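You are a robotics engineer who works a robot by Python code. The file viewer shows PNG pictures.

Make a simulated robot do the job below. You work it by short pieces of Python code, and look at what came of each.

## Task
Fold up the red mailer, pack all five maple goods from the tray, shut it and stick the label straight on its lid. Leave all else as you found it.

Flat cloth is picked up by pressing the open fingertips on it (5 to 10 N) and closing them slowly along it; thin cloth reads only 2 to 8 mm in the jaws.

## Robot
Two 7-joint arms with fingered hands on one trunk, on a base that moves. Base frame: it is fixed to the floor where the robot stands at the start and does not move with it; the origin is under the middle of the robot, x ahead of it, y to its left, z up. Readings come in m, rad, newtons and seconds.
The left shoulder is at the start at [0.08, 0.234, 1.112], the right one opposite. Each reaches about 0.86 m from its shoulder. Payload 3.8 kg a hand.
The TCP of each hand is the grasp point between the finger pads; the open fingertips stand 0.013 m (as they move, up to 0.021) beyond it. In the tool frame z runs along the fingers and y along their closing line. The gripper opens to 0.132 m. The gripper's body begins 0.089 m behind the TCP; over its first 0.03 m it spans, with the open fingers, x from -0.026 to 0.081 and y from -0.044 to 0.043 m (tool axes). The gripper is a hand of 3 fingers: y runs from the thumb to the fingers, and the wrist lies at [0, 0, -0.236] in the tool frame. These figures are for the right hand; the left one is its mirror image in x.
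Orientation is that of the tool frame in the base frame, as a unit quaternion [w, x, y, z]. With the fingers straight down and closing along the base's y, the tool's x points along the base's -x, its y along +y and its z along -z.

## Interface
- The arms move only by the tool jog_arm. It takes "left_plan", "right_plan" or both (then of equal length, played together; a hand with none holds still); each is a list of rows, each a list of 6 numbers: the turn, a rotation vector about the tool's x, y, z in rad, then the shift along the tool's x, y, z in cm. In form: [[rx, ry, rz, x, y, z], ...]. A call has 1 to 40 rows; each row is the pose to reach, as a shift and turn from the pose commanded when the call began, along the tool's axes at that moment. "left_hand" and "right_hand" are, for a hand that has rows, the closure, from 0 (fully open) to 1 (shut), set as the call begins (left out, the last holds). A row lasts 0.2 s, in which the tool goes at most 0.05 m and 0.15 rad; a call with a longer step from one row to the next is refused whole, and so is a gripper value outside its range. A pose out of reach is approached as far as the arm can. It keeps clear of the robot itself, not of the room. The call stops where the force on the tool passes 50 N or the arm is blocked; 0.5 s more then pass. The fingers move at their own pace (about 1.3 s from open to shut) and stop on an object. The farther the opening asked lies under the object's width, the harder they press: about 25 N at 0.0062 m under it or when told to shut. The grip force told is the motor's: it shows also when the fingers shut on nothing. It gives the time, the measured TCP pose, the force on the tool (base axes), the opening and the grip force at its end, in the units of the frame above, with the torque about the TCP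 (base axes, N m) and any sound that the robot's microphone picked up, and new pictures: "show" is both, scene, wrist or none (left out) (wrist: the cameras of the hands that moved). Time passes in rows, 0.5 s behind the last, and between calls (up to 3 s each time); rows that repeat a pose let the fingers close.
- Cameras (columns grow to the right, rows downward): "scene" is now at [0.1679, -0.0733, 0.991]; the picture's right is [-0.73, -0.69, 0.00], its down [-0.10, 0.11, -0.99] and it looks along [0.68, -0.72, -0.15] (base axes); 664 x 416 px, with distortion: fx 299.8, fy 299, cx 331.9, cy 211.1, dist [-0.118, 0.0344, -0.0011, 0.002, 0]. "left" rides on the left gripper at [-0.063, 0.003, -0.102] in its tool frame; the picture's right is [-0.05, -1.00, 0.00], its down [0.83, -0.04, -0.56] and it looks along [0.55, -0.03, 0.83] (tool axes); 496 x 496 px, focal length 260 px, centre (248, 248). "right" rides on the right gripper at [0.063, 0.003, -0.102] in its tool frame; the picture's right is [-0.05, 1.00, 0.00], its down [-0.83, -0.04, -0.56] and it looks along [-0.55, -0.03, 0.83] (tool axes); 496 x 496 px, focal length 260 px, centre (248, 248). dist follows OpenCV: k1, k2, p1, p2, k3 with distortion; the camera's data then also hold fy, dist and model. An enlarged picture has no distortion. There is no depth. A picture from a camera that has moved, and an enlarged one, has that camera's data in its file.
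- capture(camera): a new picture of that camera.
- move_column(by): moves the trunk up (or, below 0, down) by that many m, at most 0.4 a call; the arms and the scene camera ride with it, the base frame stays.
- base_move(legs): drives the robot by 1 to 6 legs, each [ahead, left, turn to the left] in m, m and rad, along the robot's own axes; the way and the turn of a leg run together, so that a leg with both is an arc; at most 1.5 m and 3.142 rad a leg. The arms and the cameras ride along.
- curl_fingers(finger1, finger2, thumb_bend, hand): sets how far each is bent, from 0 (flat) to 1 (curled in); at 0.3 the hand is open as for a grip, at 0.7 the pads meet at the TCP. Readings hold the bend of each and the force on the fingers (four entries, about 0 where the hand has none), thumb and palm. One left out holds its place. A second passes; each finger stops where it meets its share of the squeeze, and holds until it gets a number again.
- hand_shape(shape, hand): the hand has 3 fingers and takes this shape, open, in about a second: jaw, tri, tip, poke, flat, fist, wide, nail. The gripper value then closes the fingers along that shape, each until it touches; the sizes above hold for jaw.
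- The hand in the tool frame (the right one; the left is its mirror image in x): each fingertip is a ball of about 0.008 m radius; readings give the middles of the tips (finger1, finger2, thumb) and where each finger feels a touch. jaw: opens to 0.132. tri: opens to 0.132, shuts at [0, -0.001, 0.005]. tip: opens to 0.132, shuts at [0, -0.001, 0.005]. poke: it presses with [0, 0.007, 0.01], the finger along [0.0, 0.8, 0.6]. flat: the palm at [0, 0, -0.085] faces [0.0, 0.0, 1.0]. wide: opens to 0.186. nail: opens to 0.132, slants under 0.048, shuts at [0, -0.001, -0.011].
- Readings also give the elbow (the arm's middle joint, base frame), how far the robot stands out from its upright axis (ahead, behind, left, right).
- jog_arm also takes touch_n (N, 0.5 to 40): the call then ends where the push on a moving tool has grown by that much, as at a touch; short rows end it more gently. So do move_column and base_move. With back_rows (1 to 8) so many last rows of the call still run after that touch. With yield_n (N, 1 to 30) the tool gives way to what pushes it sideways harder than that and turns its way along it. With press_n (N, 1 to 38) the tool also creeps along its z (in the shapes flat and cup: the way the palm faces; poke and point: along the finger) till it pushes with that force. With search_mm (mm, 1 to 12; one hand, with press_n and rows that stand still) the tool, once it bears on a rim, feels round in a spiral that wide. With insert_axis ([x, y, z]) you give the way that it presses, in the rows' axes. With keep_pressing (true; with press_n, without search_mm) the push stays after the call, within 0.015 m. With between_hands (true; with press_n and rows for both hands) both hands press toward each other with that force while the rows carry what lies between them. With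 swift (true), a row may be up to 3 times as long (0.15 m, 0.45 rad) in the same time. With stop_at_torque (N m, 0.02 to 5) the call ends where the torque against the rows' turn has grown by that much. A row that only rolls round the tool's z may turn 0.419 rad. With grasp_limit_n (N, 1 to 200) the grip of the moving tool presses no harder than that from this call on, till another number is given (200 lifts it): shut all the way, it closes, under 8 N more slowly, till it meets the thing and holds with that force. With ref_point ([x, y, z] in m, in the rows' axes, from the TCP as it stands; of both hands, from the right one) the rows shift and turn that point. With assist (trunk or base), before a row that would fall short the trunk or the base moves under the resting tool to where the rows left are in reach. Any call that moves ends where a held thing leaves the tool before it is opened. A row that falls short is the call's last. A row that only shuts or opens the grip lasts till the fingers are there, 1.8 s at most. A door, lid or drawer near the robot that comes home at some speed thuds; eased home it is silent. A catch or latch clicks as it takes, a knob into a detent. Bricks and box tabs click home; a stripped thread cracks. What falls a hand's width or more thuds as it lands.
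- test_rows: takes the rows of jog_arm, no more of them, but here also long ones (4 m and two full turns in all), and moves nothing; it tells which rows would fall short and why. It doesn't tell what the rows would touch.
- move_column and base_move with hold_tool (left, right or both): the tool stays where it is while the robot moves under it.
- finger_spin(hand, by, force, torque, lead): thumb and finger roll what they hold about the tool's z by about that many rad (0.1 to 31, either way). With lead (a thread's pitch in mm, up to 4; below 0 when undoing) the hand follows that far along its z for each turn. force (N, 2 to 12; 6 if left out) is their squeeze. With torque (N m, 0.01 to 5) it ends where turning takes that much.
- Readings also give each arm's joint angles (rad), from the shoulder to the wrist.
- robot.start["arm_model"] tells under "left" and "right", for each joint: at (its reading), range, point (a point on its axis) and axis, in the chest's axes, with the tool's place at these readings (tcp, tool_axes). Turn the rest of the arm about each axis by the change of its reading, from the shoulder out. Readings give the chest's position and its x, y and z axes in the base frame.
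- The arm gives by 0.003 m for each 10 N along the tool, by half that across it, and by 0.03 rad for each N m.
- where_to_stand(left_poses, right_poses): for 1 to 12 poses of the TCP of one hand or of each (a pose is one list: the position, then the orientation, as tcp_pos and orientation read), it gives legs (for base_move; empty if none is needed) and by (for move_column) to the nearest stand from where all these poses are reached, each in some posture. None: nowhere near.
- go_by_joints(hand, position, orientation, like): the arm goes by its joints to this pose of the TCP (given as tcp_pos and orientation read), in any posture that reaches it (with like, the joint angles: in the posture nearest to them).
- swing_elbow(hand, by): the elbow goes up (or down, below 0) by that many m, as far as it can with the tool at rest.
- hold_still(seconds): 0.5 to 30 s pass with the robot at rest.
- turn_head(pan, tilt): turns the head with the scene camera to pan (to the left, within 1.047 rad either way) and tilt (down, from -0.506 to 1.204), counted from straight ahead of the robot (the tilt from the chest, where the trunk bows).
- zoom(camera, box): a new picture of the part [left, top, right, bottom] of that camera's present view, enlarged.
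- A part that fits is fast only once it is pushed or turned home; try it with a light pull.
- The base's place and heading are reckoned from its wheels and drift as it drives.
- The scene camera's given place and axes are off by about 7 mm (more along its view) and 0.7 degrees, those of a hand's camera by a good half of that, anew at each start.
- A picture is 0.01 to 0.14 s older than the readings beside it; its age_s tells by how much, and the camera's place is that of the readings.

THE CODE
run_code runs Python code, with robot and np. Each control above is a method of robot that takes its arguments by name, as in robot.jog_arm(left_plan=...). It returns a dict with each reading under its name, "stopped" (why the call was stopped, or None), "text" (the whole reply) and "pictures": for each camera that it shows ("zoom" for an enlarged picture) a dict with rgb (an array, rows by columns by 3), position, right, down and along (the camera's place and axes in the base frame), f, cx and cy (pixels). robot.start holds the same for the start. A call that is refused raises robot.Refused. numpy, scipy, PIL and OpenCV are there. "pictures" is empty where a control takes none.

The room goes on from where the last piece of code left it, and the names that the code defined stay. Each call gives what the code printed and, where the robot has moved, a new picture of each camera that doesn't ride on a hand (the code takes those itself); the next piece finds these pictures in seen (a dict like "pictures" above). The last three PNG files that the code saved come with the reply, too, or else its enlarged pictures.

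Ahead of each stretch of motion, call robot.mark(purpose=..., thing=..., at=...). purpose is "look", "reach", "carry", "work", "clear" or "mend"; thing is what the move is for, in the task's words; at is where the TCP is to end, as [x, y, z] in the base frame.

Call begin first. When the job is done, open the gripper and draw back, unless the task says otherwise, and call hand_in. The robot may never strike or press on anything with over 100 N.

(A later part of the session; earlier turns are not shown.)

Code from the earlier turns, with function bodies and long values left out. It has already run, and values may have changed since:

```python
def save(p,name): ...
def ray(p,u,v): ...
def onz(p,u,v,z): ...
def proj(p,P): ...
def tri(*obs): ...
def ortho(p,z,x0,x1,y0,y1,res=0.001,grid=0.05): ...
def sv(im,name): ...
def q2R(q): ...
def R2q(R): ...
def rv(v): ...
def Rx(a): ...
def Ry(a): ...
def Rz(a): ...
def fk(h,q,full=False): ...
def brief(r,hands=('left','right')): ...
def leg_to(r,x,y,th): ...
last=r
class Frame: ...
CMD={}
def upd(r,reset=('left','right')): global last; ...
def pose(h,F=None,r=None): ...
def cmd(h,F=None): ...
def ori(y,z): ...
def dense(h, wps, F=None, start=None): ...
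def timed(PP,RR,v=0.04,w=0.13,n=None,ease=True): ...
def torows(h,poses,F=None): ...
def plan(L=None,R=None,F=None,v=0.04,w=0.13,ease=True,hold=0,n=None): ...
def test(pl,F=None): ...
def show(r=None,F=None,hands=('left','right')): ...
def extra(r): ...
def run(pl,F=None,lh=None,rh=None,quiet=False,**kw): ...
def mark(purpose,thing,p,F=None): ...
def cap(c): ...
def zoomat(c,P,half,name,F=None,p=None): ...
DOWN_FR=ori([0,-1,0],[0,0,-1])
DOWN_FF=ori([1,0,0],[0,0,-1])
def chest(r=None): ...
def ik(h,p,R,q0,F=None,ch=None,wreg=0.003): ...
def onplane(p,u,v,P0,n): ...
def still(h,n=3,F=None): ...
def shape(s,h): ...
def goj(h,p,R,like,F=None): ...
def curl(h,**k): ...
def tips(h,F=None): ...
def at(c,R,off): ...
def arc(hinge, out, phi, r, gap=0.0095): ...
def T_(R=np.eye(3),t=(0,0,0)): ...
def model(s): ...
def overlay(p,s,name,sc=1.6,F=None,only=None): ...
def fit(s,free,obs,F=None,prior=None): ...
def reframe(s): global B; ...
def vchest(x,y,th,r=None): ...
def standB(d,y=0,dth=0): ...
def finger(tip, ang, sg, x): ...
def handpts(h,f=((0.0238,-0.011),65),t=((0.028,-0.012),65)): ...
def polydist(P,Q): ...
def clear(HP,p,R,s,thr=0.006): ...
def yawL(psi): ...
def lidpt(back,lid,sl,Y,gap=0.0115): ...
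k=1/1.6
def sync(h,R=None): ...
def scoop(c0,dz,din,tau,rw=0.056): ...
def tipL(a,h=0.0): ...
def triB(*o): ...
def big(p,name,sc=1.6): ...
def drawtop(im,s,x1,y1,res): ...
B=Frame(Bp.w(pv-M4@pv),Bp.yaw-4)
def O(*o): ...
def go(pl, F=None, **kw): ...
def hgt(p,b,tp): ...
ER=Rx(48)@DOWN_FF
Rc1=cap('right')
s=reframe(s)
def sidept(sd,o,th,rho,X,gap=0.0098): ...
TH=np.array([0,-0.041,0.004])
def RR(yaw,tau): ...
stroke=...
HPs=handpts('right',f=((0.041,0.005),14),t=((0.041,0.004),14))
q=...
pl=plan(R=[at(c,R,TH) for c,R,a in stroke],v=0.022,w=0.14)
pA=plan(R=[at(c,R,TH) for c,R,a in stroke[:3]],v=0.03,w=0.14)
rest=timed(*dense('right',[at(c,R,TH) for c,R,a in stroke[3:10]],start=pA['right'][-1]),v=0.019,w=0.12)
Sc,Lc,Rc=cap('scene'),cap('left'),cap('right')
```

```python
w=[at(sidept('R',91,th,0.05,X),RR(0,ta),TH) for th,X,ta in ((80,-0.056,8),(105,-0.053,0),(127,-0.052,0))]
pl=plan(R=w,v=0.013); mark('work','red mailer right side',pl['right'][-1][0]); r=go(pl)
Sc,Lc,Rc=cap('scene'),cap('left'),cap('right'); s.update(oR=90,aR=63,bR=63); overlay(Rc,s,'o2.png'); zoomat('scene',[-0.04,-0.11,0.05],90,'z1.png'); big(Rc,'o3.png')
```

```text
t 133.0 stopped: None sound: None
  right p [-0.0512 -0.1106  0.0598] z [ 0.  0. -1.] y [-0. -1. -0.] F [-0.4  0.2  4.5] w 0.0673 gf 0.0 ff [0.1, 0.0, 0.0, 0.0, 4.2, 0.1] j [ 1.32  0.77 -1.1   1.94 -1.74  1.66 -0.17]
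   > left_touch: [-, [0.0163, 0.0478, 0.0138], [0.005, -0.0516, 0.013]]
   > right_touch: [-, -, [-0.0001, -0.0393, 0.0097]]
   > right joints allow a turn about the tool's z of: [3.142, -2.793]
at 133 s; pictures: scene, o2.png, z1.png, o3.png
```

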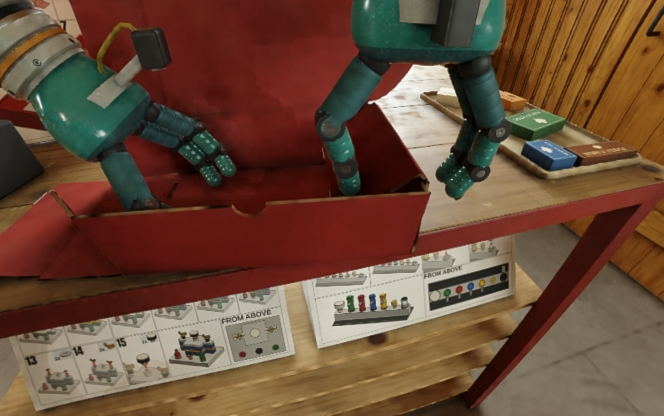

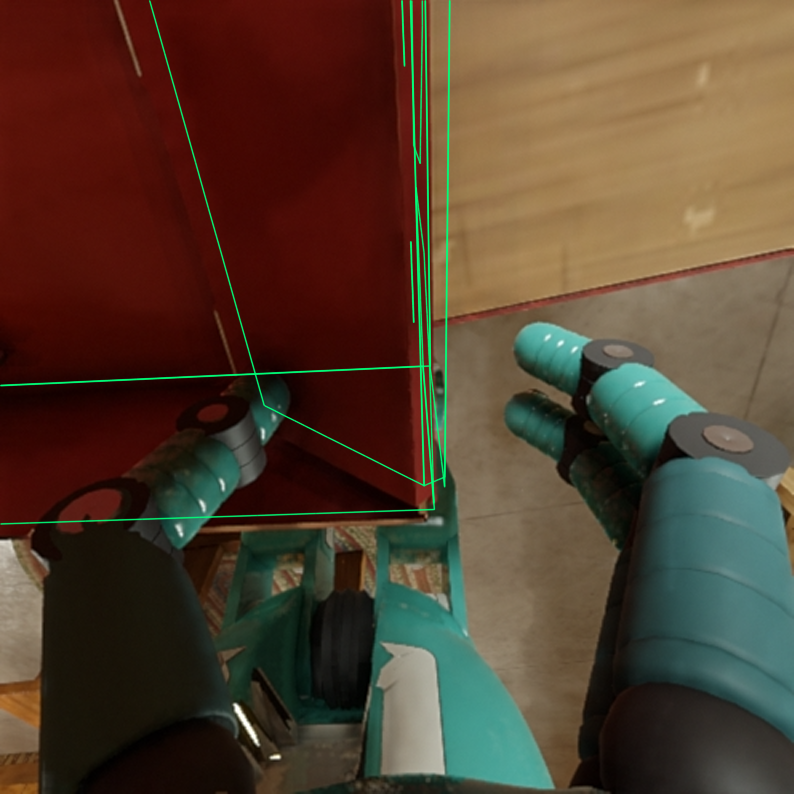

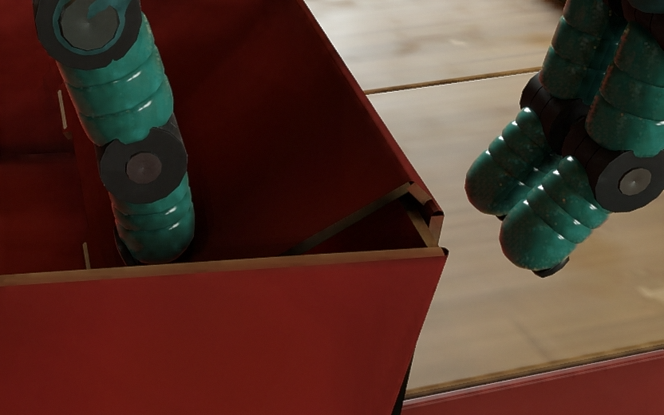

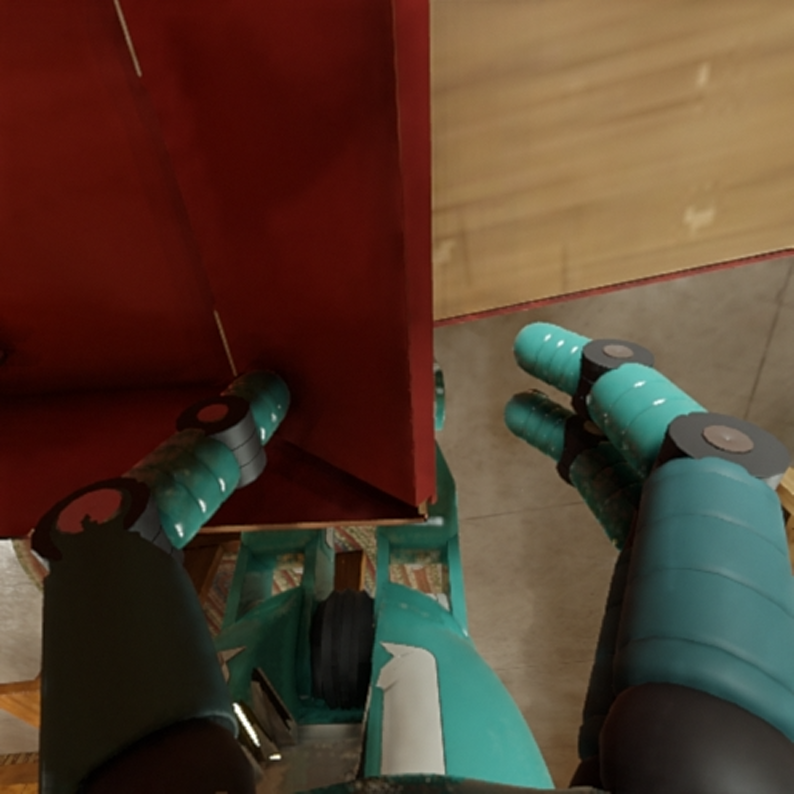

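```python
mark('work','red mailer right side',[-0.052,-0.119,0.028])
r=go(plan(R=[([-0.052,-0.108,0.040],RR(0,0))],n=2,ease=False,hold=1),rh=0.806); print(r['right_fingertips'])
Rc1=cap('right'); big(Rc1,'o1.png')
r=go(plan(R=[([-0.052,-0.1185,0.029],RR(0,0))],n=2,ease=False,hold=3),rh=1.0); print(r['right_fingertips']); print(r['text'])
Sc,Lc,Rc=cap('scene'),cap('left'),cap('right'); s.update(oR=90,aR=90,bR=90); zoomat('scene',[-0.04,-0.11,0.05],90,'z1.png'); big(Rc,'o3.png')
```

```text
t 133.8 stopped: None sound: None
  right p [-0.0499 -0.1057  0.0443] z [ 0.    0.01 -1.  ] y [-0.   -1.   -0.01] F [0.  4.8 9.2] w 0.0565 gf 5.1 ff [0.0, 0.0, 0.0, 0.0, 9.6, 0.0] j [ 1.3   0.75 -1.12  1.92 -1.77  1.63 -0.17]
   > left_touch: [-, [0.016, 0.047, 0.0136], [0.0047, -0.052, 0.0135]]
   > right_touch: [-, -, [0.0002, -0.0382, 0.0086]]
   > right joints allow a turn about the tool's z of: [3.316, -2.793]
[[0.0123, 0.032, 0.0047], [-0.0117, 0.0303, 0.0048], [0.0, -0.0417, 0.0044]]
t 135.6 stopped: None sound: None
  right p [-0.0505 -0.1116  0.0393] z [ 0.01  0.04 -1.  ] y [-0.   -1.   -0.04] F [-0.7  7.9 20.3] w 0.0601 gf 4.9 ff [0.1, 0.0, 0.0, 0.0, 19.9, 0.1] j [ 1.27  0.78 -1.11  1.94 -1.78  1.6  -0.19]
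   > left_touch: [-, [0.0161, 0.0476, 0.0144], [0.005, -0.0507, 0.0127]]
   > right_touch: [-, -, [-0.0004, -0.0417, 0.0071]]
   > right joints allow a turn about the tool's z of: [3.316, -2.793]
[[0.0123, 0.032, 0.0047], [-0.012, 0.0326, 0.0047], [-0.0002, -0.0462, 0.0024]]
time_s: 135.6
left_tcp_pos: [0.5309, -0.4852, 0.8812]
left_orientation: [0.202, 0.764, 0.576, -0.207]
left_ft_force: [-1.3, 1.0, 21.9]
left_mean force: [-1.67, 1.24, 21.71]
left_still pressing with: 22
left_torque: [0.1, 0.36, -0.04]
left_grip_width: 0.0736
left_grip_force: 0.1
left_shape: wide
left_bend: [0.47, 0.47, 0.48]
left_finger forces: [0.1, 8.2, 0.0, 0.0, 14.4, 0.0]
left_fingertips: [[-0.0118, 0.045, 0.006], [0.0119, 0.0456, 0.0046], [-0.0008, -0.046, 0.0043]]
left_touch: [-, [0.0161, 0.0476, 0.0144], [0.005, -0.0507, 0.0127]]
left_joint angles: [0.949, 0.946, -0.897, 1.838, -1.623, 1.1, -2.255]
left_elbow: [0.4286, -0.084, 1.0726]
right_tcp_pos: [0.4432, -0.6422, 0.9003]
right_orientation: [-0.018, 0.992, -0.127, 0.007]
right_ft_force: [1.3, 7.8, 20.3]
right_mean force: [1.2, 7.9, 20.16]
right_torque: [0.86, -0.22, -0.01]
right_grip_width: 0.0601
right_grip_force: 4.9
right_shape: wide
right_bend: [0.55, 0.56, 0.48]
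right_finger forces: [0.1, 0.0, 0.0, 0.0, 19.9, 0.1]
right_fingertips: [[0.0123, 0.032, 0.0047], [-0.012, 0.0326, 0.0047], [-0.0002, -0.0462, 0.0024]]
right_touch: [-, -, [-0.0004, -0.0417, 0.0071]]
right_joint angles: [1.271, 0.782, -1.108, 1.941, -1.778, 1.602, -0.194]
right_elbow: [0.2871, -0.9063, 1.1262]
right joints allow a turn about the tool's z of: [3.316, -2.793]
trunk travel left (down, up): [-0.481, 0.001]
robot x, y, heading: [0.0813, -0.4611, -0.248]
stands out: [0.509, 0.28, 0.524, 0.443]
chest position: [0.0653, -0.4564, 1.1833]
chest axes: [[0.9617, -0.2459, -0.1209], [0.2477, 0.9688, -0.0007], [0.1173, -0.0292, 0.9927]]
head pan, tilt: [-0.099, 0.682]
at 137 s; pictures: scene, o1.png, z1.png, o3.png
```

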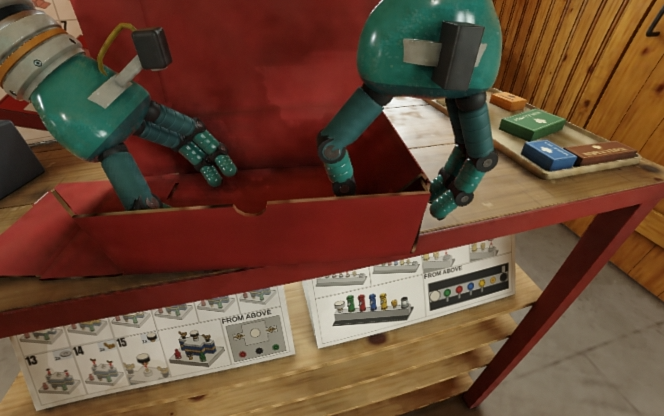

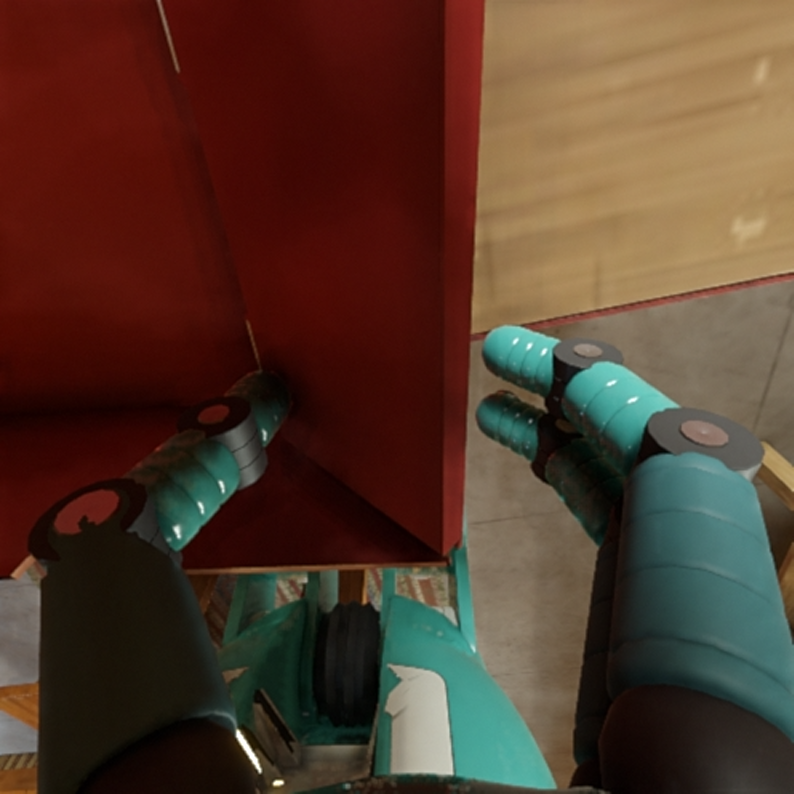

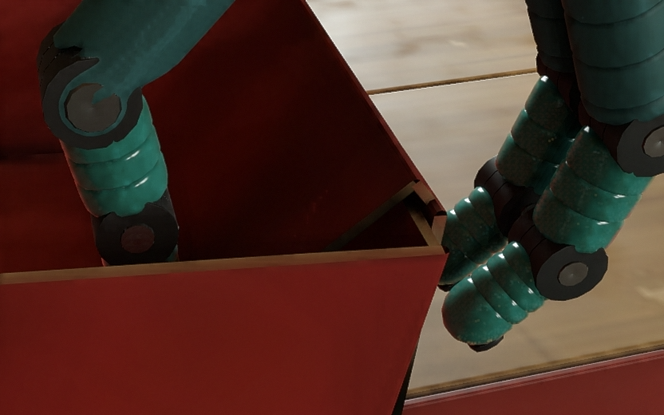

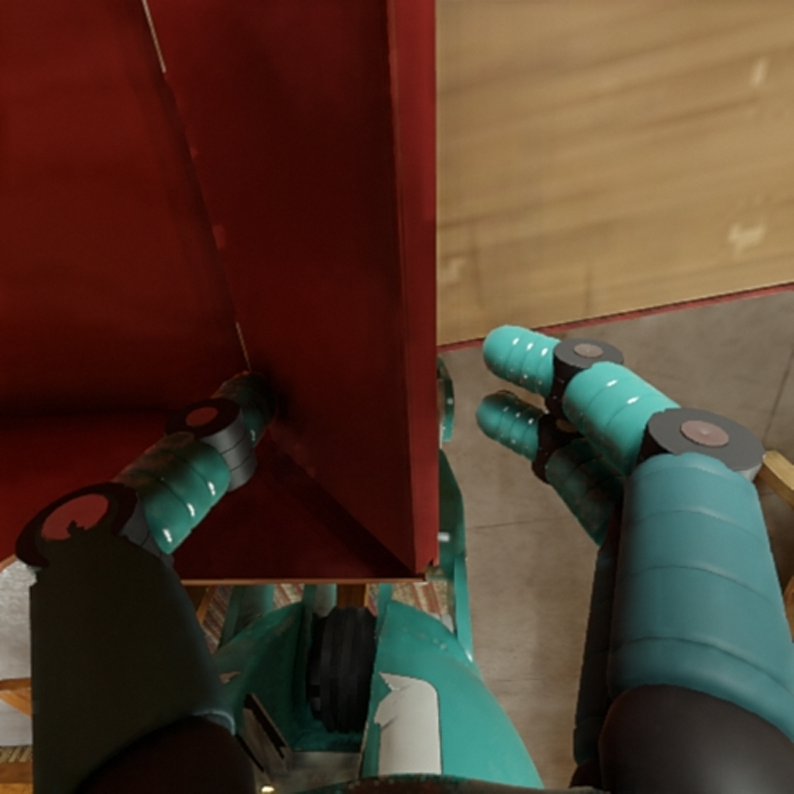

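```python
Za=zoomat('scene',[0.075,-0.118,0.07],55,'z1.png'); Zb=zoomat('scene',[-0.075,-0.116,0.07],55,'z2.png'); Zc=zoomat('right',[-0.075,-0.118,0.07],60,'z3.png')
for n,z in (('z1.png',Za),('z2.png',Zb),('z3.png',Zc)): sv((255*(z['rgb']/255.)**0.6).astype(np.uint8),n)
```

```text
at 141 s; pictures: z1.png, z2.png, z3.png
```

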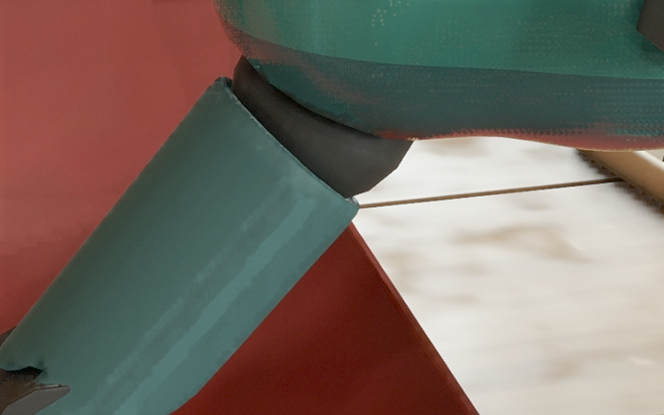

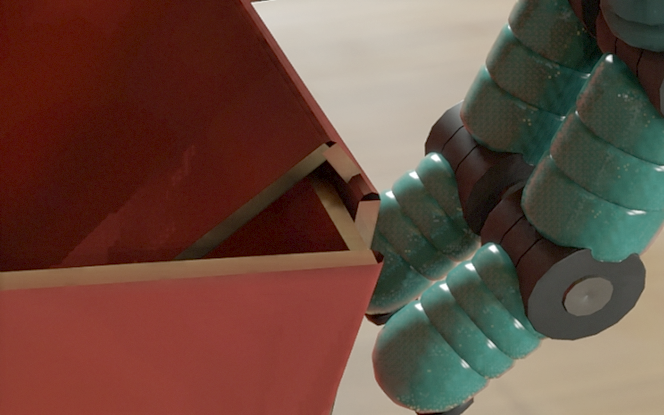

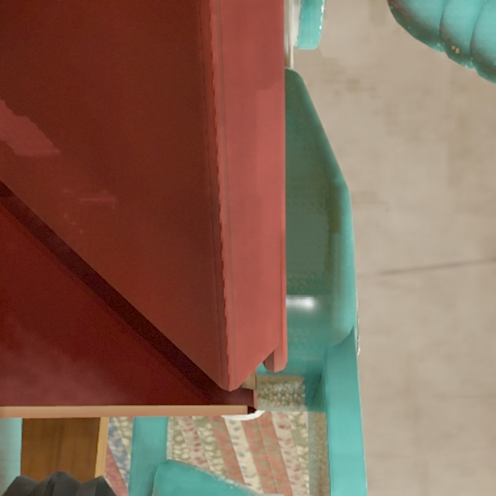

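```python
mark('mend','red mailer right side',[-0.052,-0.11,0.06])
r=go(plan(R=[([-0.052,-0.109,0.045],RR(0,0)),([-0.052,-0.110,0.058],RR(0,0))],v=0.012,hold=1),rh=0.645); print(r['right_fingertips'])
def bright(z,n,g=0.6): sv((255*(z['rgb']/255.)**g).astype(np.uint8),n)
Za=zoomat('scene',[0.075,-0.118,0.07],55,'z1.png'); Zb=zoomat('scene',[-0.075,-0.116,0.07],55,'z2.png'); bright(Za,'z1.png'); bright(Zb,'z2.png')
```

```text
t 142.1 stopped: None sound: None
  right p [-0.052  -0.1154  0.0501] z [-0.   -0.03 -1.  ] y [-0.   -1.    0.03] F [1.1 3.7 2. ] w 0.0676 gf 0.1 ff [0.0, 0.0, 0.1, 0.1, 3.8, 0.1] j [ 1.32  0.76 -1.12  1.93 -1.75  1.67 -0.16]
   > left_touch: [-, [0.0158, 0.0459, 0.0137], [0.0045, -0.0519, 0.0132]]
   > right_touch: [-, -, [0.0004, -0.0394, 0.0095]]
   > right joints allow a turn about the tool's z of: [3.142, -2.793]
[[0.0118, 0.0412, 0.0055], [-0.012, 0.0406, 0.0042], [-0.0004, -0.0436, 0.0037]]
at 142 s; pictures: scene, z1.png, z2.png
```

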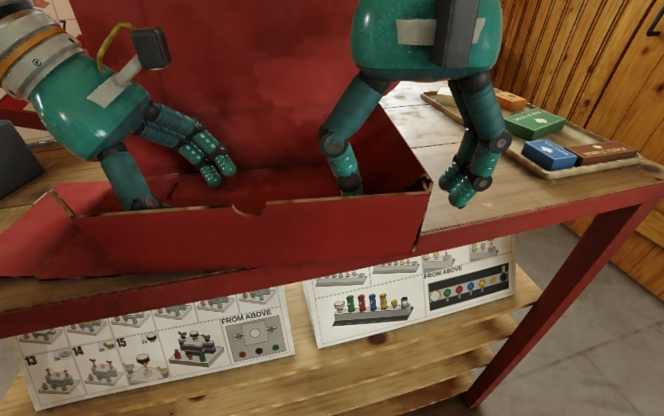

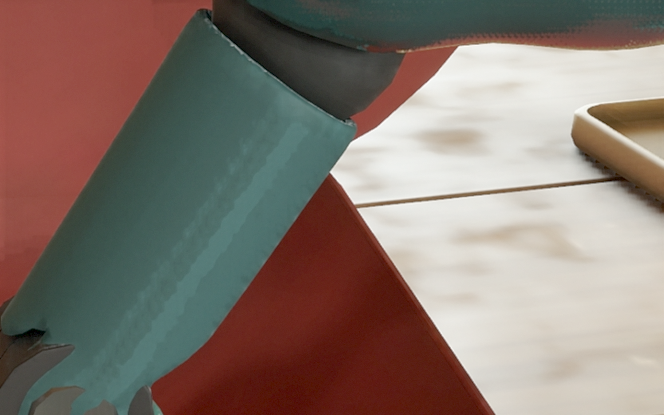

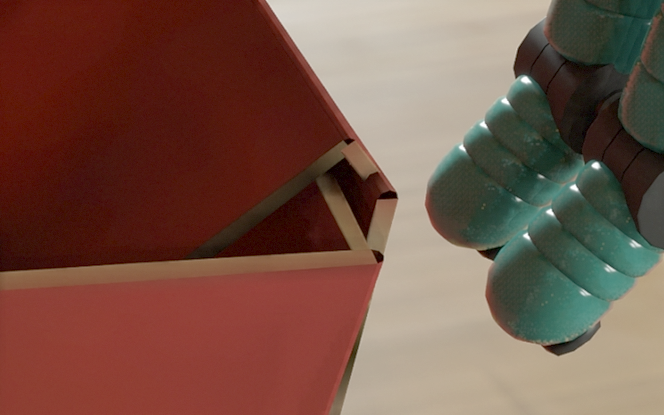

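```python
def run(pl,F=None,lh=None,rh=None,quiet=False,**kw):
    F_=F or B
    a={h+'_plan':torows(h,pl[h],F) for h in pl}
    if lh is not None: a['left_hand']=lh
    if rh is not None: a['right_hand']=rh
    r=robot.jog_arm(**a,**kw)
    special=r['stopped'] or any(k in kw for k in ('press_n','yield_n'))
    for h in pl:
        p,R=pl[h][-1]; CMD[h]=(F_.w(p),F_.R@R)
    upd(r,[h for h in pl if r['stopped']])
    if not quiet: show(r,F,tuple(pl)); extra(r)
    if special:
        for h in pl: sync(h)
    return r
sync('right'); print(cmd('right'))
def onX(p,u,v,X): return B.l(onplane(p,u,v,B.w([X,0,0]),B.R[:,0]))
for nm,(u,v) in dict(wall_lo=(377,248),wall_top=(387,199),strip_a=(378,190),strip_b=(349,148),panel_b=(342,147),panel_lo=(200,256)).items(): print(nm,onX(Zb,u,v,-0.077))
for nm,(u,v) in dict(ear_root=(358,248),ear_far=(325,178),front_corner=(372,257)).items(): print(nm,[B.l(onz(Zb,u,v,0.861+z)) for z in (0.072,0.075)])
print('ridge back',[B.l(onz(Za,333,175,0.861+z)) for z in (0.078,0.081)],'ridge front',[B.l(onz(Zb,352,139,0.861+z)) for z in (0.078,0.081)])
```

```text
sync right [-0.0004 -0.0065 -0.0102]
(array([-0.0524, -0.1165,  0.0478]), array([[ 1., -0.,  0.],
       [ 0., -1.,  0.],
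       [ 0.,  0., -1.]]))
wall_lo [-0.077  -0.1228  0.0654]
wall_top [-0.077  -0.1225  0.0725]
strip_a [-0.077  -0.1211  0.0739]
strip_b [-0.077  -0.1163  0.08  ]
panel_b [-0.077  -0.1154  0.0802]
panel_lo [-0.077  -0.1007  0.0657]
ear_root [array([-0.0858, -0.1159,  0.072 ]), array([-0.0899, -0.1139,  0.075 ])]
ear_far [array([-0.071, -0.117,  0.072]), array([-0.0755, -0.1149,  0.075 ])]
front_corner [array([-0.0877, -0.1169,  0.072 ]), array([-0.0917, -0.1148,  0.075 ])]
ridge back [array([ 0.073 , -0.1179,  0.078 ]), array([ 0.0644, -0.1157,  0.081 ])] ridge front [array([-0.072 , -0.1188,  0.078 ]), array([-0.0767, -0.1166,  0.081 ])]
at 142 s; pictures: scene
```

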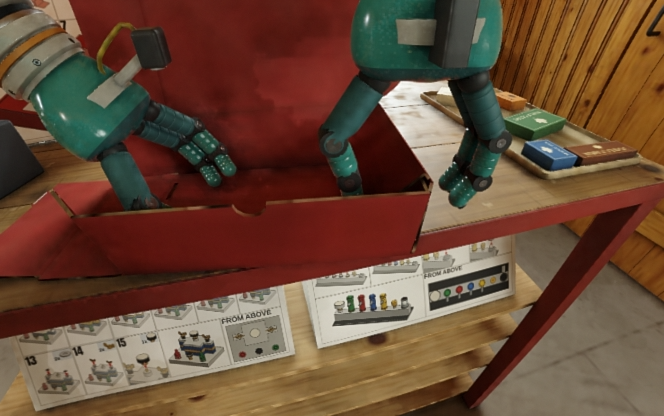

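```python
mark('mend','red mailer right side',[-0.052,-0.106,0.066])
r=go(plan(R=[([-0.052,-0.106,0.066],RR(0,0))],v=0.012))
mark('look','red mailer right side',[-0.052,-0.106,0.066])
r=robot.turn_head(pan=-0.42,tilt=0.62); upd(r,()); print(B.l(r['pictures']['scene']['position']))
Za=zoomat('scene',[0.075,-0.118,0.07],55,'z1.png'); Zb=zoomat('scene',[-0.075,-0.116,0.07],55,'z2.png'); bright(Za,'z1.png'); bright(Zb,'z2.png')
```

```text
t 143.3 stopped: None sound: None
  right p [-0.0519 -0.1062  0.0646] z [-0.   -0.03 -1.  ] y [-0.01 -1.    0.03] F [0.4 0.1 1. ] w 0.0626 gf 0.1 ff [0.0, 0.1, 0.0, 0.0, 0.4, 0.1] j [ 1.35  0.74 -1.11  1.92 -1.72  1.7  -0.14]
   > left_touch: [-, [0.0159, 0.0471, 0.0147], [0.0048, -0.0526, 0.0131]]
   > right_touch: [-, -, [-0.0003, -0.0349, 0.0111]]
   > right joints allow a turn about the tool's z of: [3.142, -2.793]
[-0.2491 -0.0656  0.1936]
at 145 s; pictures: scene, z1.png, z2.png
```

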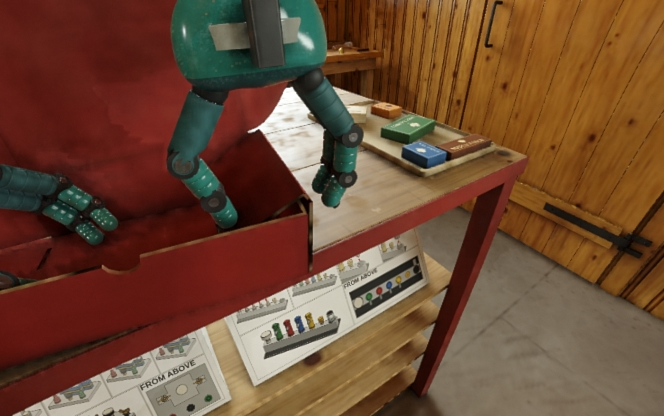

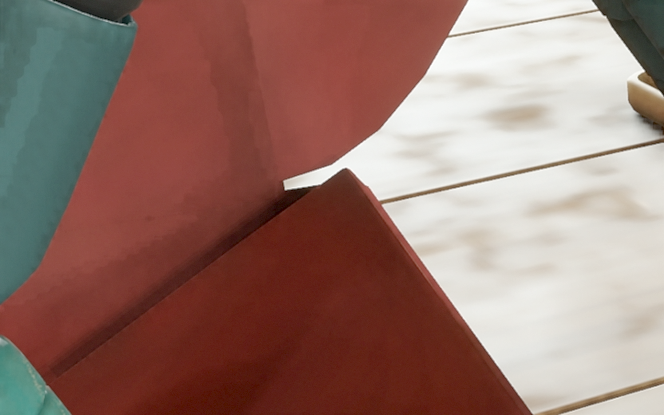

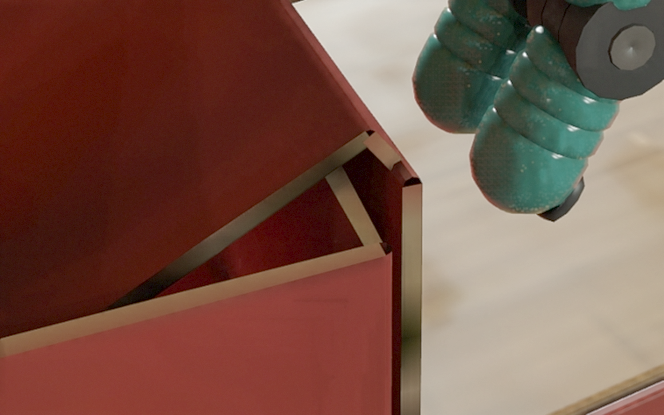

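```python
print('front: ridge',onX(Zb,370,130,-0.076),'walltop',onX(Zb,412,184,-0.080))
zr=onX(Zb,370,130,-0.076)[2]
for z in (zr-0.001,zr,zr+0.001): print(round(z,4),'ridge back',B.l(onz(Za,347,168,0.861+z)))
for z in (0.072,0.074,0.076): print(z,'notch',B.l(onz(Za,285,190,0.861+z)),'shoulder',B.l(onz(Za,318,186,0.861+z)))
Rc=cap('right'); big(Rc,'o1.png'); Zd=robot.zoom(camera='scene',box=[225,110,285,150])['pictures']['zoom']; bright(Zd,'z3.png',0.5)
```

```text
front: ridge [-0.076  -0.1208  0.0806] walltop [-0.08   -0.1244  0.0743]
0.0796 ridge back [ 0.0723 -0.1201  0.0796]
0.0806 ridge back [ 0.0695 -0.1196  0.0806]
0.0816 ridge back [ 0.0667 -0.1191  0.0816]
0.072 notch [ 0.0864 -0.1098  0.072 ] shoulder [ 0.086  -0.1162  0.072 ]
0.074 notch [ 0.0809 -0.1091  0.074 ] shoulder [ 0.0805 -0.1154  0.074 ]
0.076 notch [ 0.0754 -0.1084  0.076 ] shoulder [ 0.0749 -0.1145  0.076 ]
at 145 s; pictures: o1.png, z3.png
```

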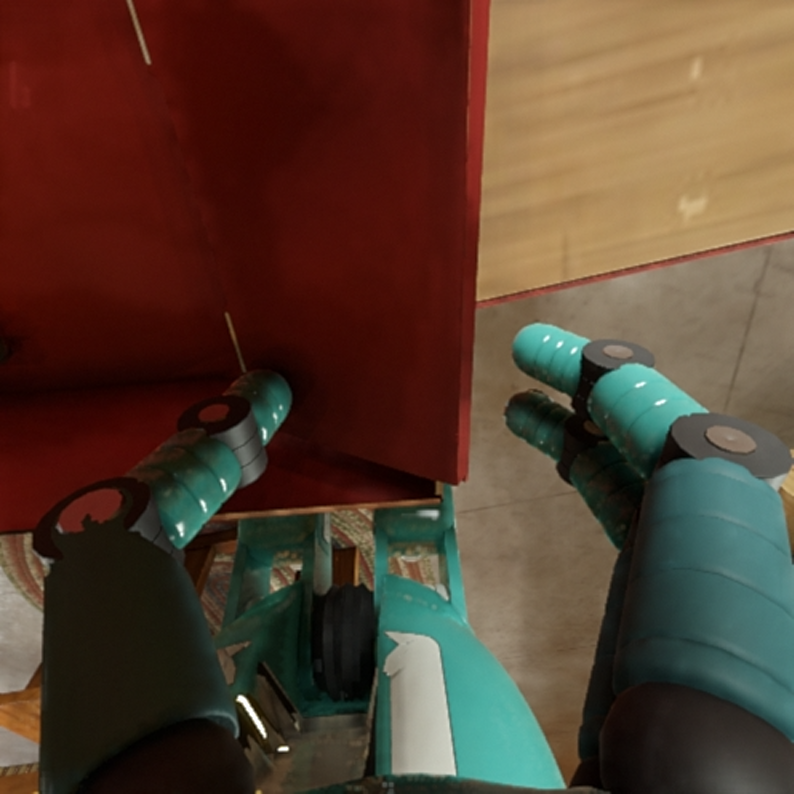

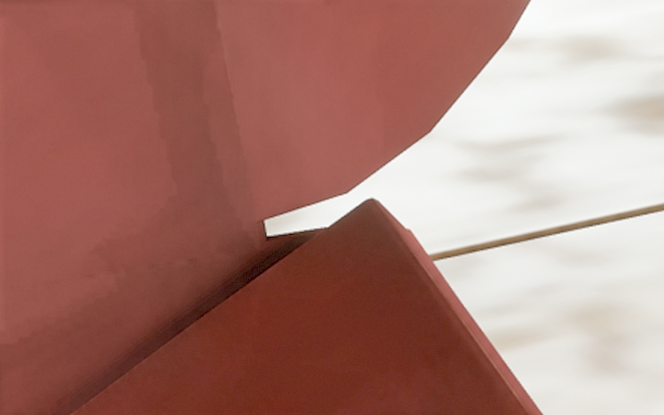

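```python
upd(last,('right',)); sync('right')
mark('mend','red mailer right side',[-0.052,-0.102,0.04])
r=go(plan(R=[([-0.052,-0.102,0.066],RR(0,0))],n=3,ease=False,hold=1),rh=0.785); print(r['right_fingertips'])
Zb=zoomat('scene',[-0.075,-0.116,0.07],55,'z1.png'); bright(Zb,'z1.png')
r=go(plan(R=[([-0.052,-0.102,0.040],RR(0,0))],v=0.005,ease=False),touch_n=9); print(r['right_fingertips'])
Zb=zoomat('scene',[-0.075,-0.116,0.07],55,'z2.png'); bright(Zb,'z2.png'); Za=zoomat('scene',[0.075,-0.118,0.07],55,'z3.png'); bright(Za,'z3.png')
```

```text
sync right [0.0001 0.0005 0.0009]
t 145.9 stopped: None sound: None
  right p [-0.0521 -0.1055  0.0671] z [-0.01 -0.01 -1.  ] y [-0.   -1.    0.01] F [-0.5 -9.1  1.8] w 0.0292 gf 6.5 ff [5.0, 4.9, 0.0, 0.0, 3.7, 0.0] j [ 1.34  0.74 -1.09  1.92 -1.72  1.68 -0.15]
   > left_touch: [-, [0.0159, 0.0469, 0.014], [0.0047, -0.0524, 0.013]]
   > right_touch: [[0.0107, 0.0146, 0.0038], [-0.0122, 0.0159, 0.004], [0.0002, -0.0069, 0.0045]]
   > right joints allow a turn about the tool's z of: [3.142, -2.793]
[[0.0116, 0.0213, 0.0035], [-0.0121, 0.0211, 0.0041], [0.0003, -0.012, -0.0013]]
t 148.2 stopped: None sound: None
  right p [-0.0518 -0.101   0.0428] z [-0. -0. -1.] y [ 0. -1.  0.] F [-0.2 -0.9  6.9] w 0.0353 gf 1.2 ff [2.0, 2.2, 0.0, 0.1, 4.9, 0.1] j [ 1.31  0.73 -1.12  1.91 -1.76  1.65 -0.16]
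   > left_touch: [-, [0.0163, 0.047, 0.0141], [0.0059, -0.0516, 0.013]]
   > right_touch: [[0.0108, 0.0188, 0.0053], [-0.012, 0.0197, 0.0059], [-0.0001, -0.021, 0.0083]]
   > right joints allow a turn about the tool's z of: [3.316, -2.793]
[[0.0126, 0.0254, 0.0048], [-0.012, 0.0254, 0.0055], [0.0, -0.026, 0.0033]]
at 148 s; pictures: scene, z1.png, z2.png, z3.png
```

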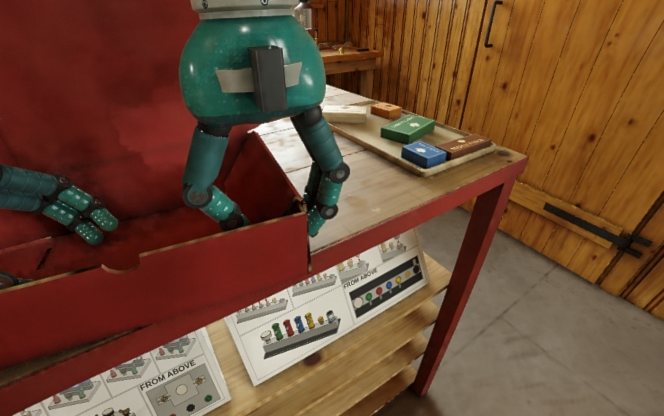

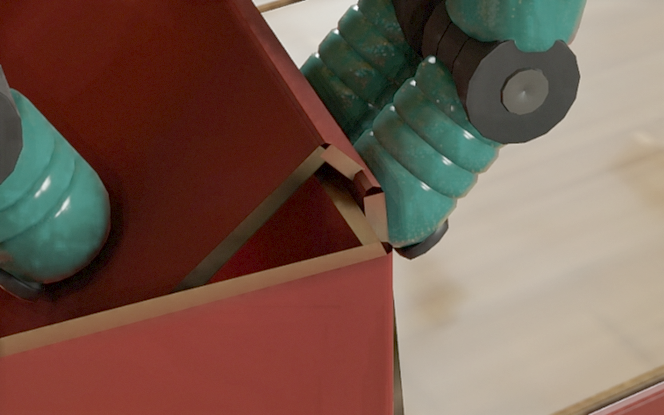

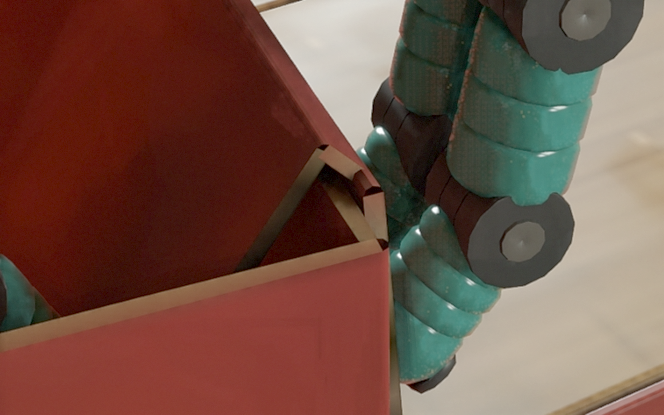

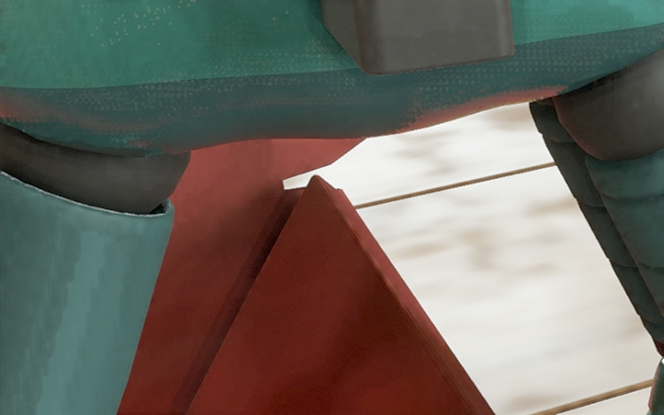

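```python
mark('work','red mailer right side',[-0.052,-0.108,0.034])
r=go(plan(R=[([-0.052,-0.1075,0.034],RR(0,0))],n=3,ease=False,hold=1),rh=0.885); print(r['right_fingertips'])
Zb=zoomat('scene',[-0.075,-0.116,0.07],55,'z2.png'); bright(Zb,'z2.png'); Rc=cap('right'); big(Rc,'o1.png')
```

```text
t 149.1 stopped: None sound: None
  right p [-0.0509 -0.1062  0.0404] z [-0.  0. -1.] y [ 0. -1. -0.] F [-1.3  2.5 13.3] w 0.0324 gf 25.3 ff [11.1, 10.9, 0.1, 0.0, 25.2, 0.0] j [ 1.3   0.74 -1.13  1.92 -1.77  1.64 -0.18]
   > left_touch: [-, [0.0159, 0.0467, 0.0134], [0.0052, -0.0523, 0.0123]]
   > right_touch: [[0.0109, 0.0172, 0.0036], [-0.0121, 0.0173, 0.0037], [-0.0006, -0.0178, 0.0052]]
   > right joints allow a turn about the tool's z of: [3.316, -2.793]
[[0.0117, 0.0225, 0.0039], [-0.0118, 0.0218, 0.0034], [-0.0006, -0.0232, 0.0032]]
at 149 s; pictures: scene, z2.png, o1.png
```

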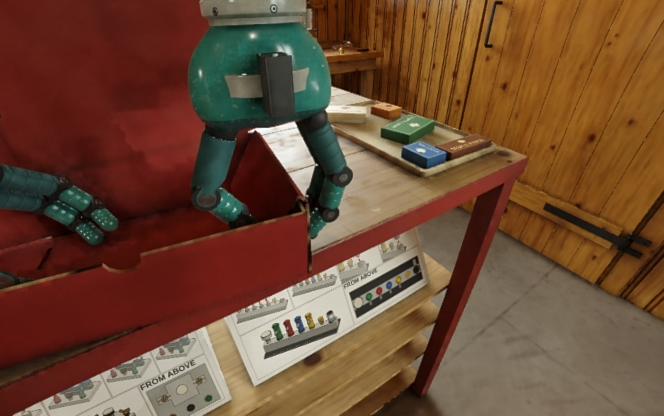

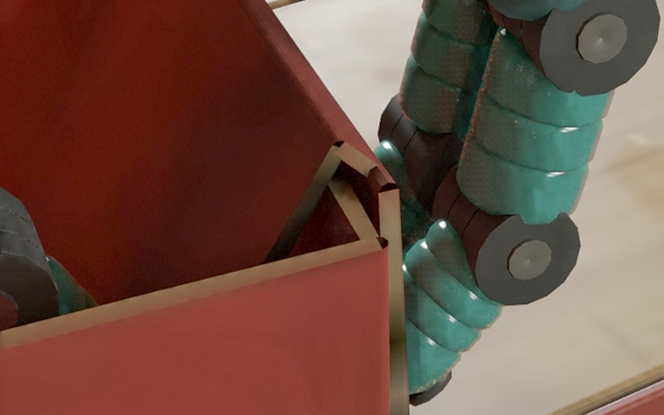

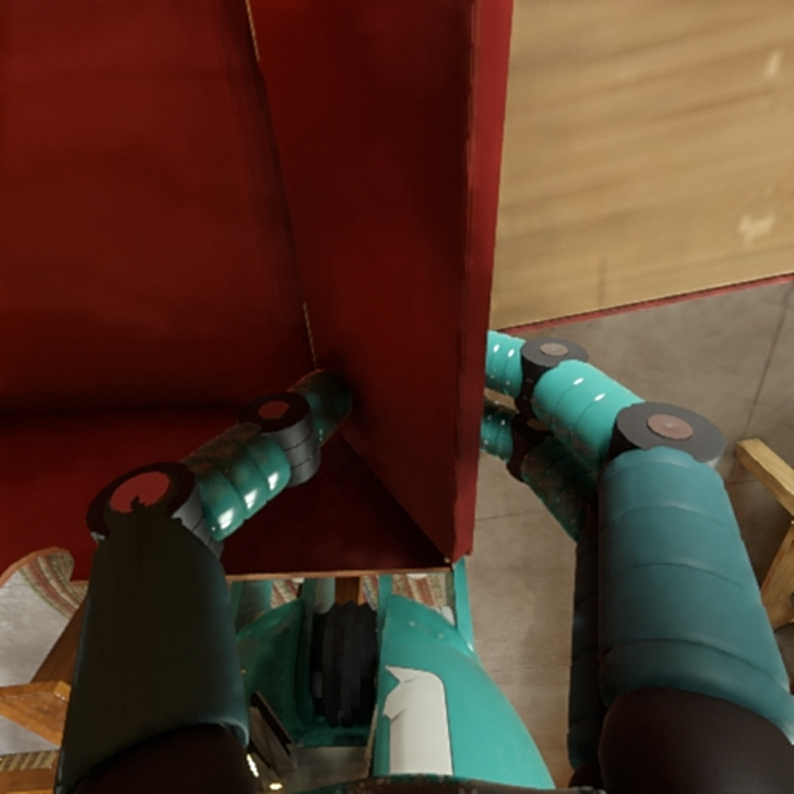

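```python
mark('mend','red mailer back wall',pose('left')[0])
r=go(plan(R=[([-0.052,-0.103,0.045],RR(0,0))],n=2,ease=False,hold=1),rh=0.77); print(r['right_fingertips'])
Za0=zoomat('scene',[0.075,-0.118,0.07],55,'z1.png'); bright(Za0,'z1.png')
r=curl('left',finger1=0.29); show(); extra(r); p,R=pose('left'); print([(p+R@np.array(x)).round(4) for x in r['left_fingertips']])
Za=zoomat('scene',[0.075,-0.118,0.07],55,'z2.png'); bright(Za,'z2.png')
```

```text
t 150.2 stopped: None sound: None
  right p [-0.0526 -0.1023  0.0462] z [-0. -0. -1.] y [ 0. -1.  0.] F [ 0.2 -0.3  0.5] w 0.0421 gf 0.0 ff [0.4, 0.4, 0.0, 0.0, 0.8, 0.0] j [ 1.31  0.73 -1.12  1.91 -1.76  1.65 -0.16]
   > left_touch: [-, [0.0161, 0.0464, 0.0137], [0.0058, -0.0517, 0.0133]]
   > right_touch: [[0.0115, 0.0205, 0.0036], [-0.0125, 0.0198, 0.0049], [0.0001, -0.0227, 0.0093]]
   > right joints allow a turn about the tool's z of: [3.142, -2.793]
[[0.0114, 0.0281, 0.0053], [-0.0127, 0.0278, 0.0054], [-0.0005, -0.0284, 0.0031]]
left [[-0.0113, 0.0662, 0.0057], [0.013, 0.0455, 0.0052], [-0.0005, -0.0469, 0.005]] [0.35, 0.48, 0.46] [0.1, 8.2, 0.1, 0.0, 14.0, 0.0] fingers
t 151.5 stopped: None sound: None
  left p [-0.0031  0.0618  0.02  ] z [ 0.06 -0.55 -0.83] y [ 1.   -0.    0.07] F [-1.4  2.  21.4] w 0.0987 gf 10.9 ff [0.1, 8.2, 0.1, 0.0, 14.0, 0.0] j [ 0.95  0.95 -0.9   1.84 -1.63  1.1  -2.25]
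  right p [-0.0526 -0.1028  0.0463] z [-0.01 -0.   -1.  ] y [ 0. -1.  0.] F [ 0.4 -0.4 -0.3] w 0.0431 gf 0.1 ff [0.5, 0.4, 0.0, 0.0, 1.2, 0.0] j [ 1.31  0.73 -1.12  1.91 -1.76  1.65 -0.16]
   > left_touch: [-, [0.0156, 0.047, 0.0135], [0.0057, -0.0526, 0.0134]]
   > right_touch: [[0.0108, 0.0205, 0.0047], [-0.0116, 0.0195, 0.004], [-0.0003, -0.0221, 0.008]]
[array([0.0628, 0.0491, 0.0261]), array([0.0431, 0.0697, 0.0118]), array([-0.0496,  0.0587,  0.0128])]
at 151 s; pictures: scene, z1.png, z2.png
```

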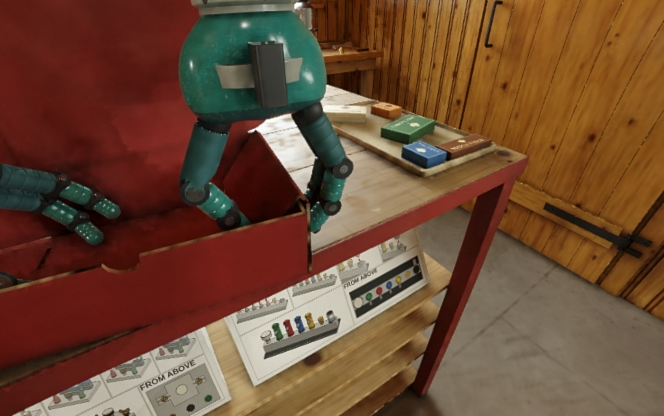

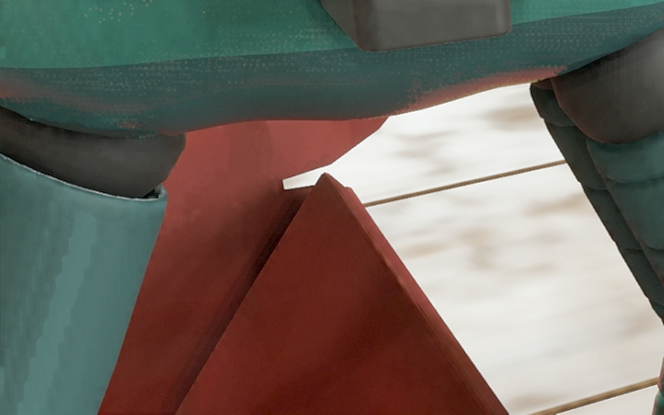

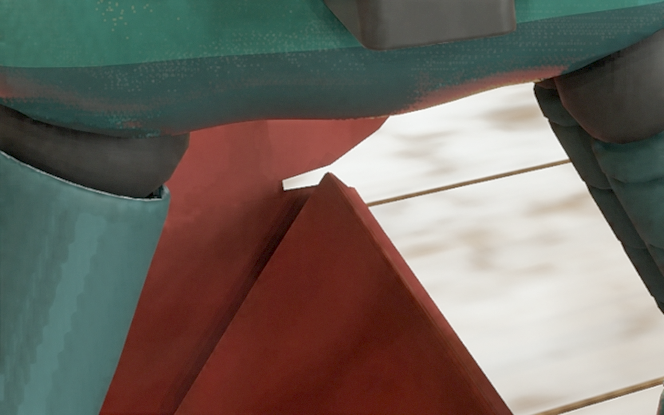

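```python
print(tips('left')[1]); Za=zoomat('scene',[0.075,-0.118,0.07],55,'z2.png'); bright(Za,'z2.png'); Lc=cap('left'); overlay(Lc,s,'o1.png',only=('base','back','slotBL','slotFL','front'))
```

```text
[[-0.0046  0.0656  0.0156]
 [ 0.0195  0.0448  0.0149]
 [ 0.0071 -0.0474  0.0144]]
at 151 s; pictures: scene, z2.png, o1.png
```

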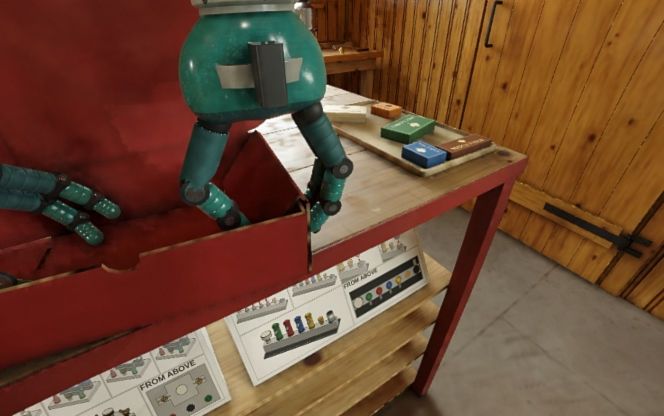

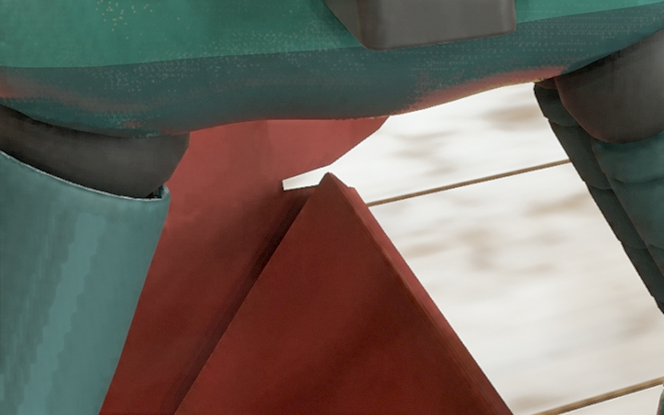

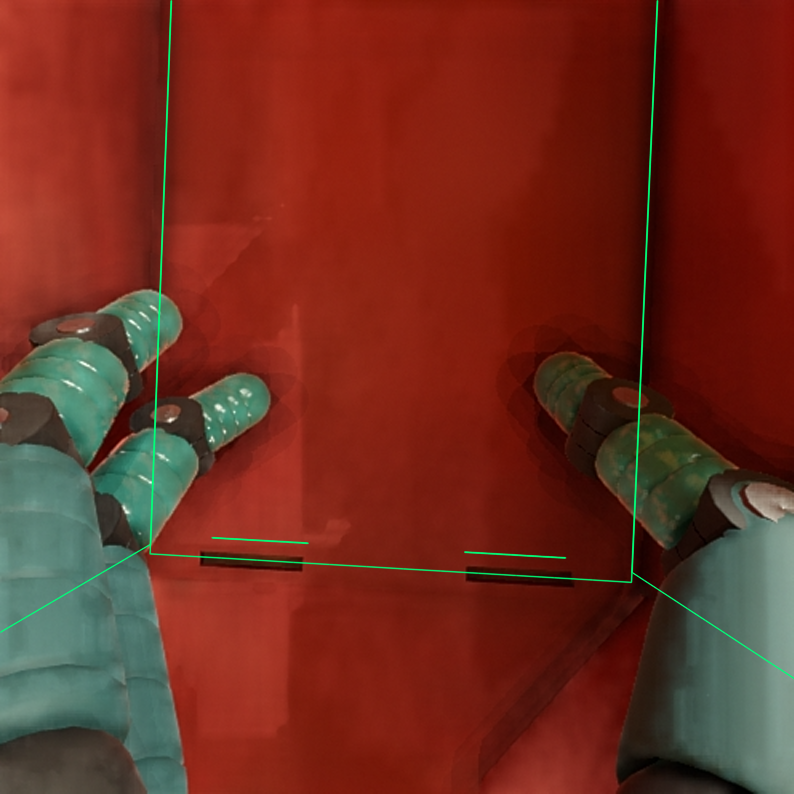

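```python
r=curl('left',finger1=0.235); extra(r); p,R=pose('left'); print([(p+R@np.array(x)).round(4) for x in r['left_fingertips']])
Za=zoomat('scene',[0.075,-0.118,0.07],55,'z2.png'); bright(Za,'z2.png')
```

```text
left [[-0.0116, 0.0765, 0.0046], [0.0125, 0.0468, 0.0064], [-0.0005, -0.0469, 0.005]] [0.27, 0.47, 0.44] [3.2, 8.3, 0.1, 0.1, 14.7, 0.1] fingers
   > left_touch: [[-0.0073, 0.0854, 0.0094], [0.0161, 0.0484, 0.0147], [0.0054, -0.0517, 0.0125]]
   > right_touch: [[0.0117, 0.0202, 0.0035], [-0.0116, 0.0204, 0.0036], [0.0002, -0.0206, 0.0075]]
[array([0.0726, 0.0506, 0.0276]), array([0.0441, 0.0698, 0.0108]), array([-0.05  ,  0.06  ,  0.0125])]
at 152 s; pictures: scene, z2.png
```

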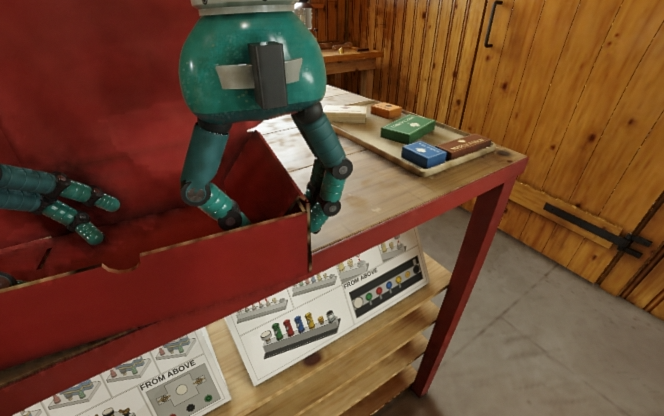

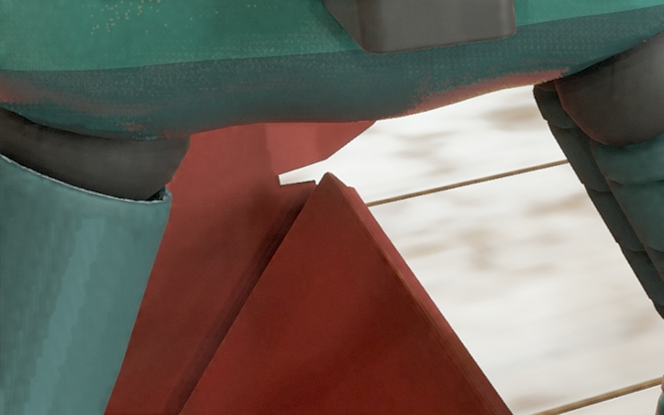

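```python
mark('work','red mailer right side',[-0.052,-0.108,0.036])
r=go(plan(R=[([-0.052,-0.1075,0.036],RR(0,0))],n=3,ease=False,hold=1),rh=0.885); print(r['right_fingertips']); show(hands=('left',))
Zb=zoomat('scene',[-0.075,-0.116,0.07],55,'z2.png'); bright(Zb,'z2.png'); Za=zoomat('scene',[0.075,-0.118,0.07],55,'z3.png'); bright(Za,'z3.png')
```

```text
t 153.5 stopped: None sound: None
  right p [-0.0521 -0.1081  0.0419] z [-0.   -0.01 -1.  ] y [ 0.   -1.    0.01] F [-1.1 -1.5 12. ] w 0.0319 gf 25.3 ff [10.9, 10.9, 0.0, 0.0, 19.5, 0.1] j [ 1.3   0.74 -1.13  1.91 -1.77  1.64 -0.18]
   > left_touch: [[-0.0073, 0.0862, 0.0074], [0.0162, 0.0495, 0.014], [0.0052, -0.0476, 0.0124]]
   > right_touch: [[0.011, 0.0154, 0.0029], [-0.0122, 0.0151, 0.0033], [0.0, -0.0144, 0.0044]]
   > right joints allow a turn about the tool's z of: [3.316, -2.793]
[[0.012, 0.0195, 0.003], [-0.0119, 0.0198, 0.004], [0.0001, -0.0188, 0.0017]]
t 153.5 stopped: None sound: None
  left p [-0.006   0.0622  0.0189] z [ 0.05 -0.55 -0.83] y [ 1.   -0.01  0.07] F [-5.4  3.  24.1] w 0.1104 gf 15.6 ff [6.5, 10.2, 0.0, 0.0, 15.3, 0.1] j [ 0.95  0.95 -0.9   1.84 -1.62  1.1  -2.25]
at 154 s; pictures: scene, z2.png, z3.png
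```

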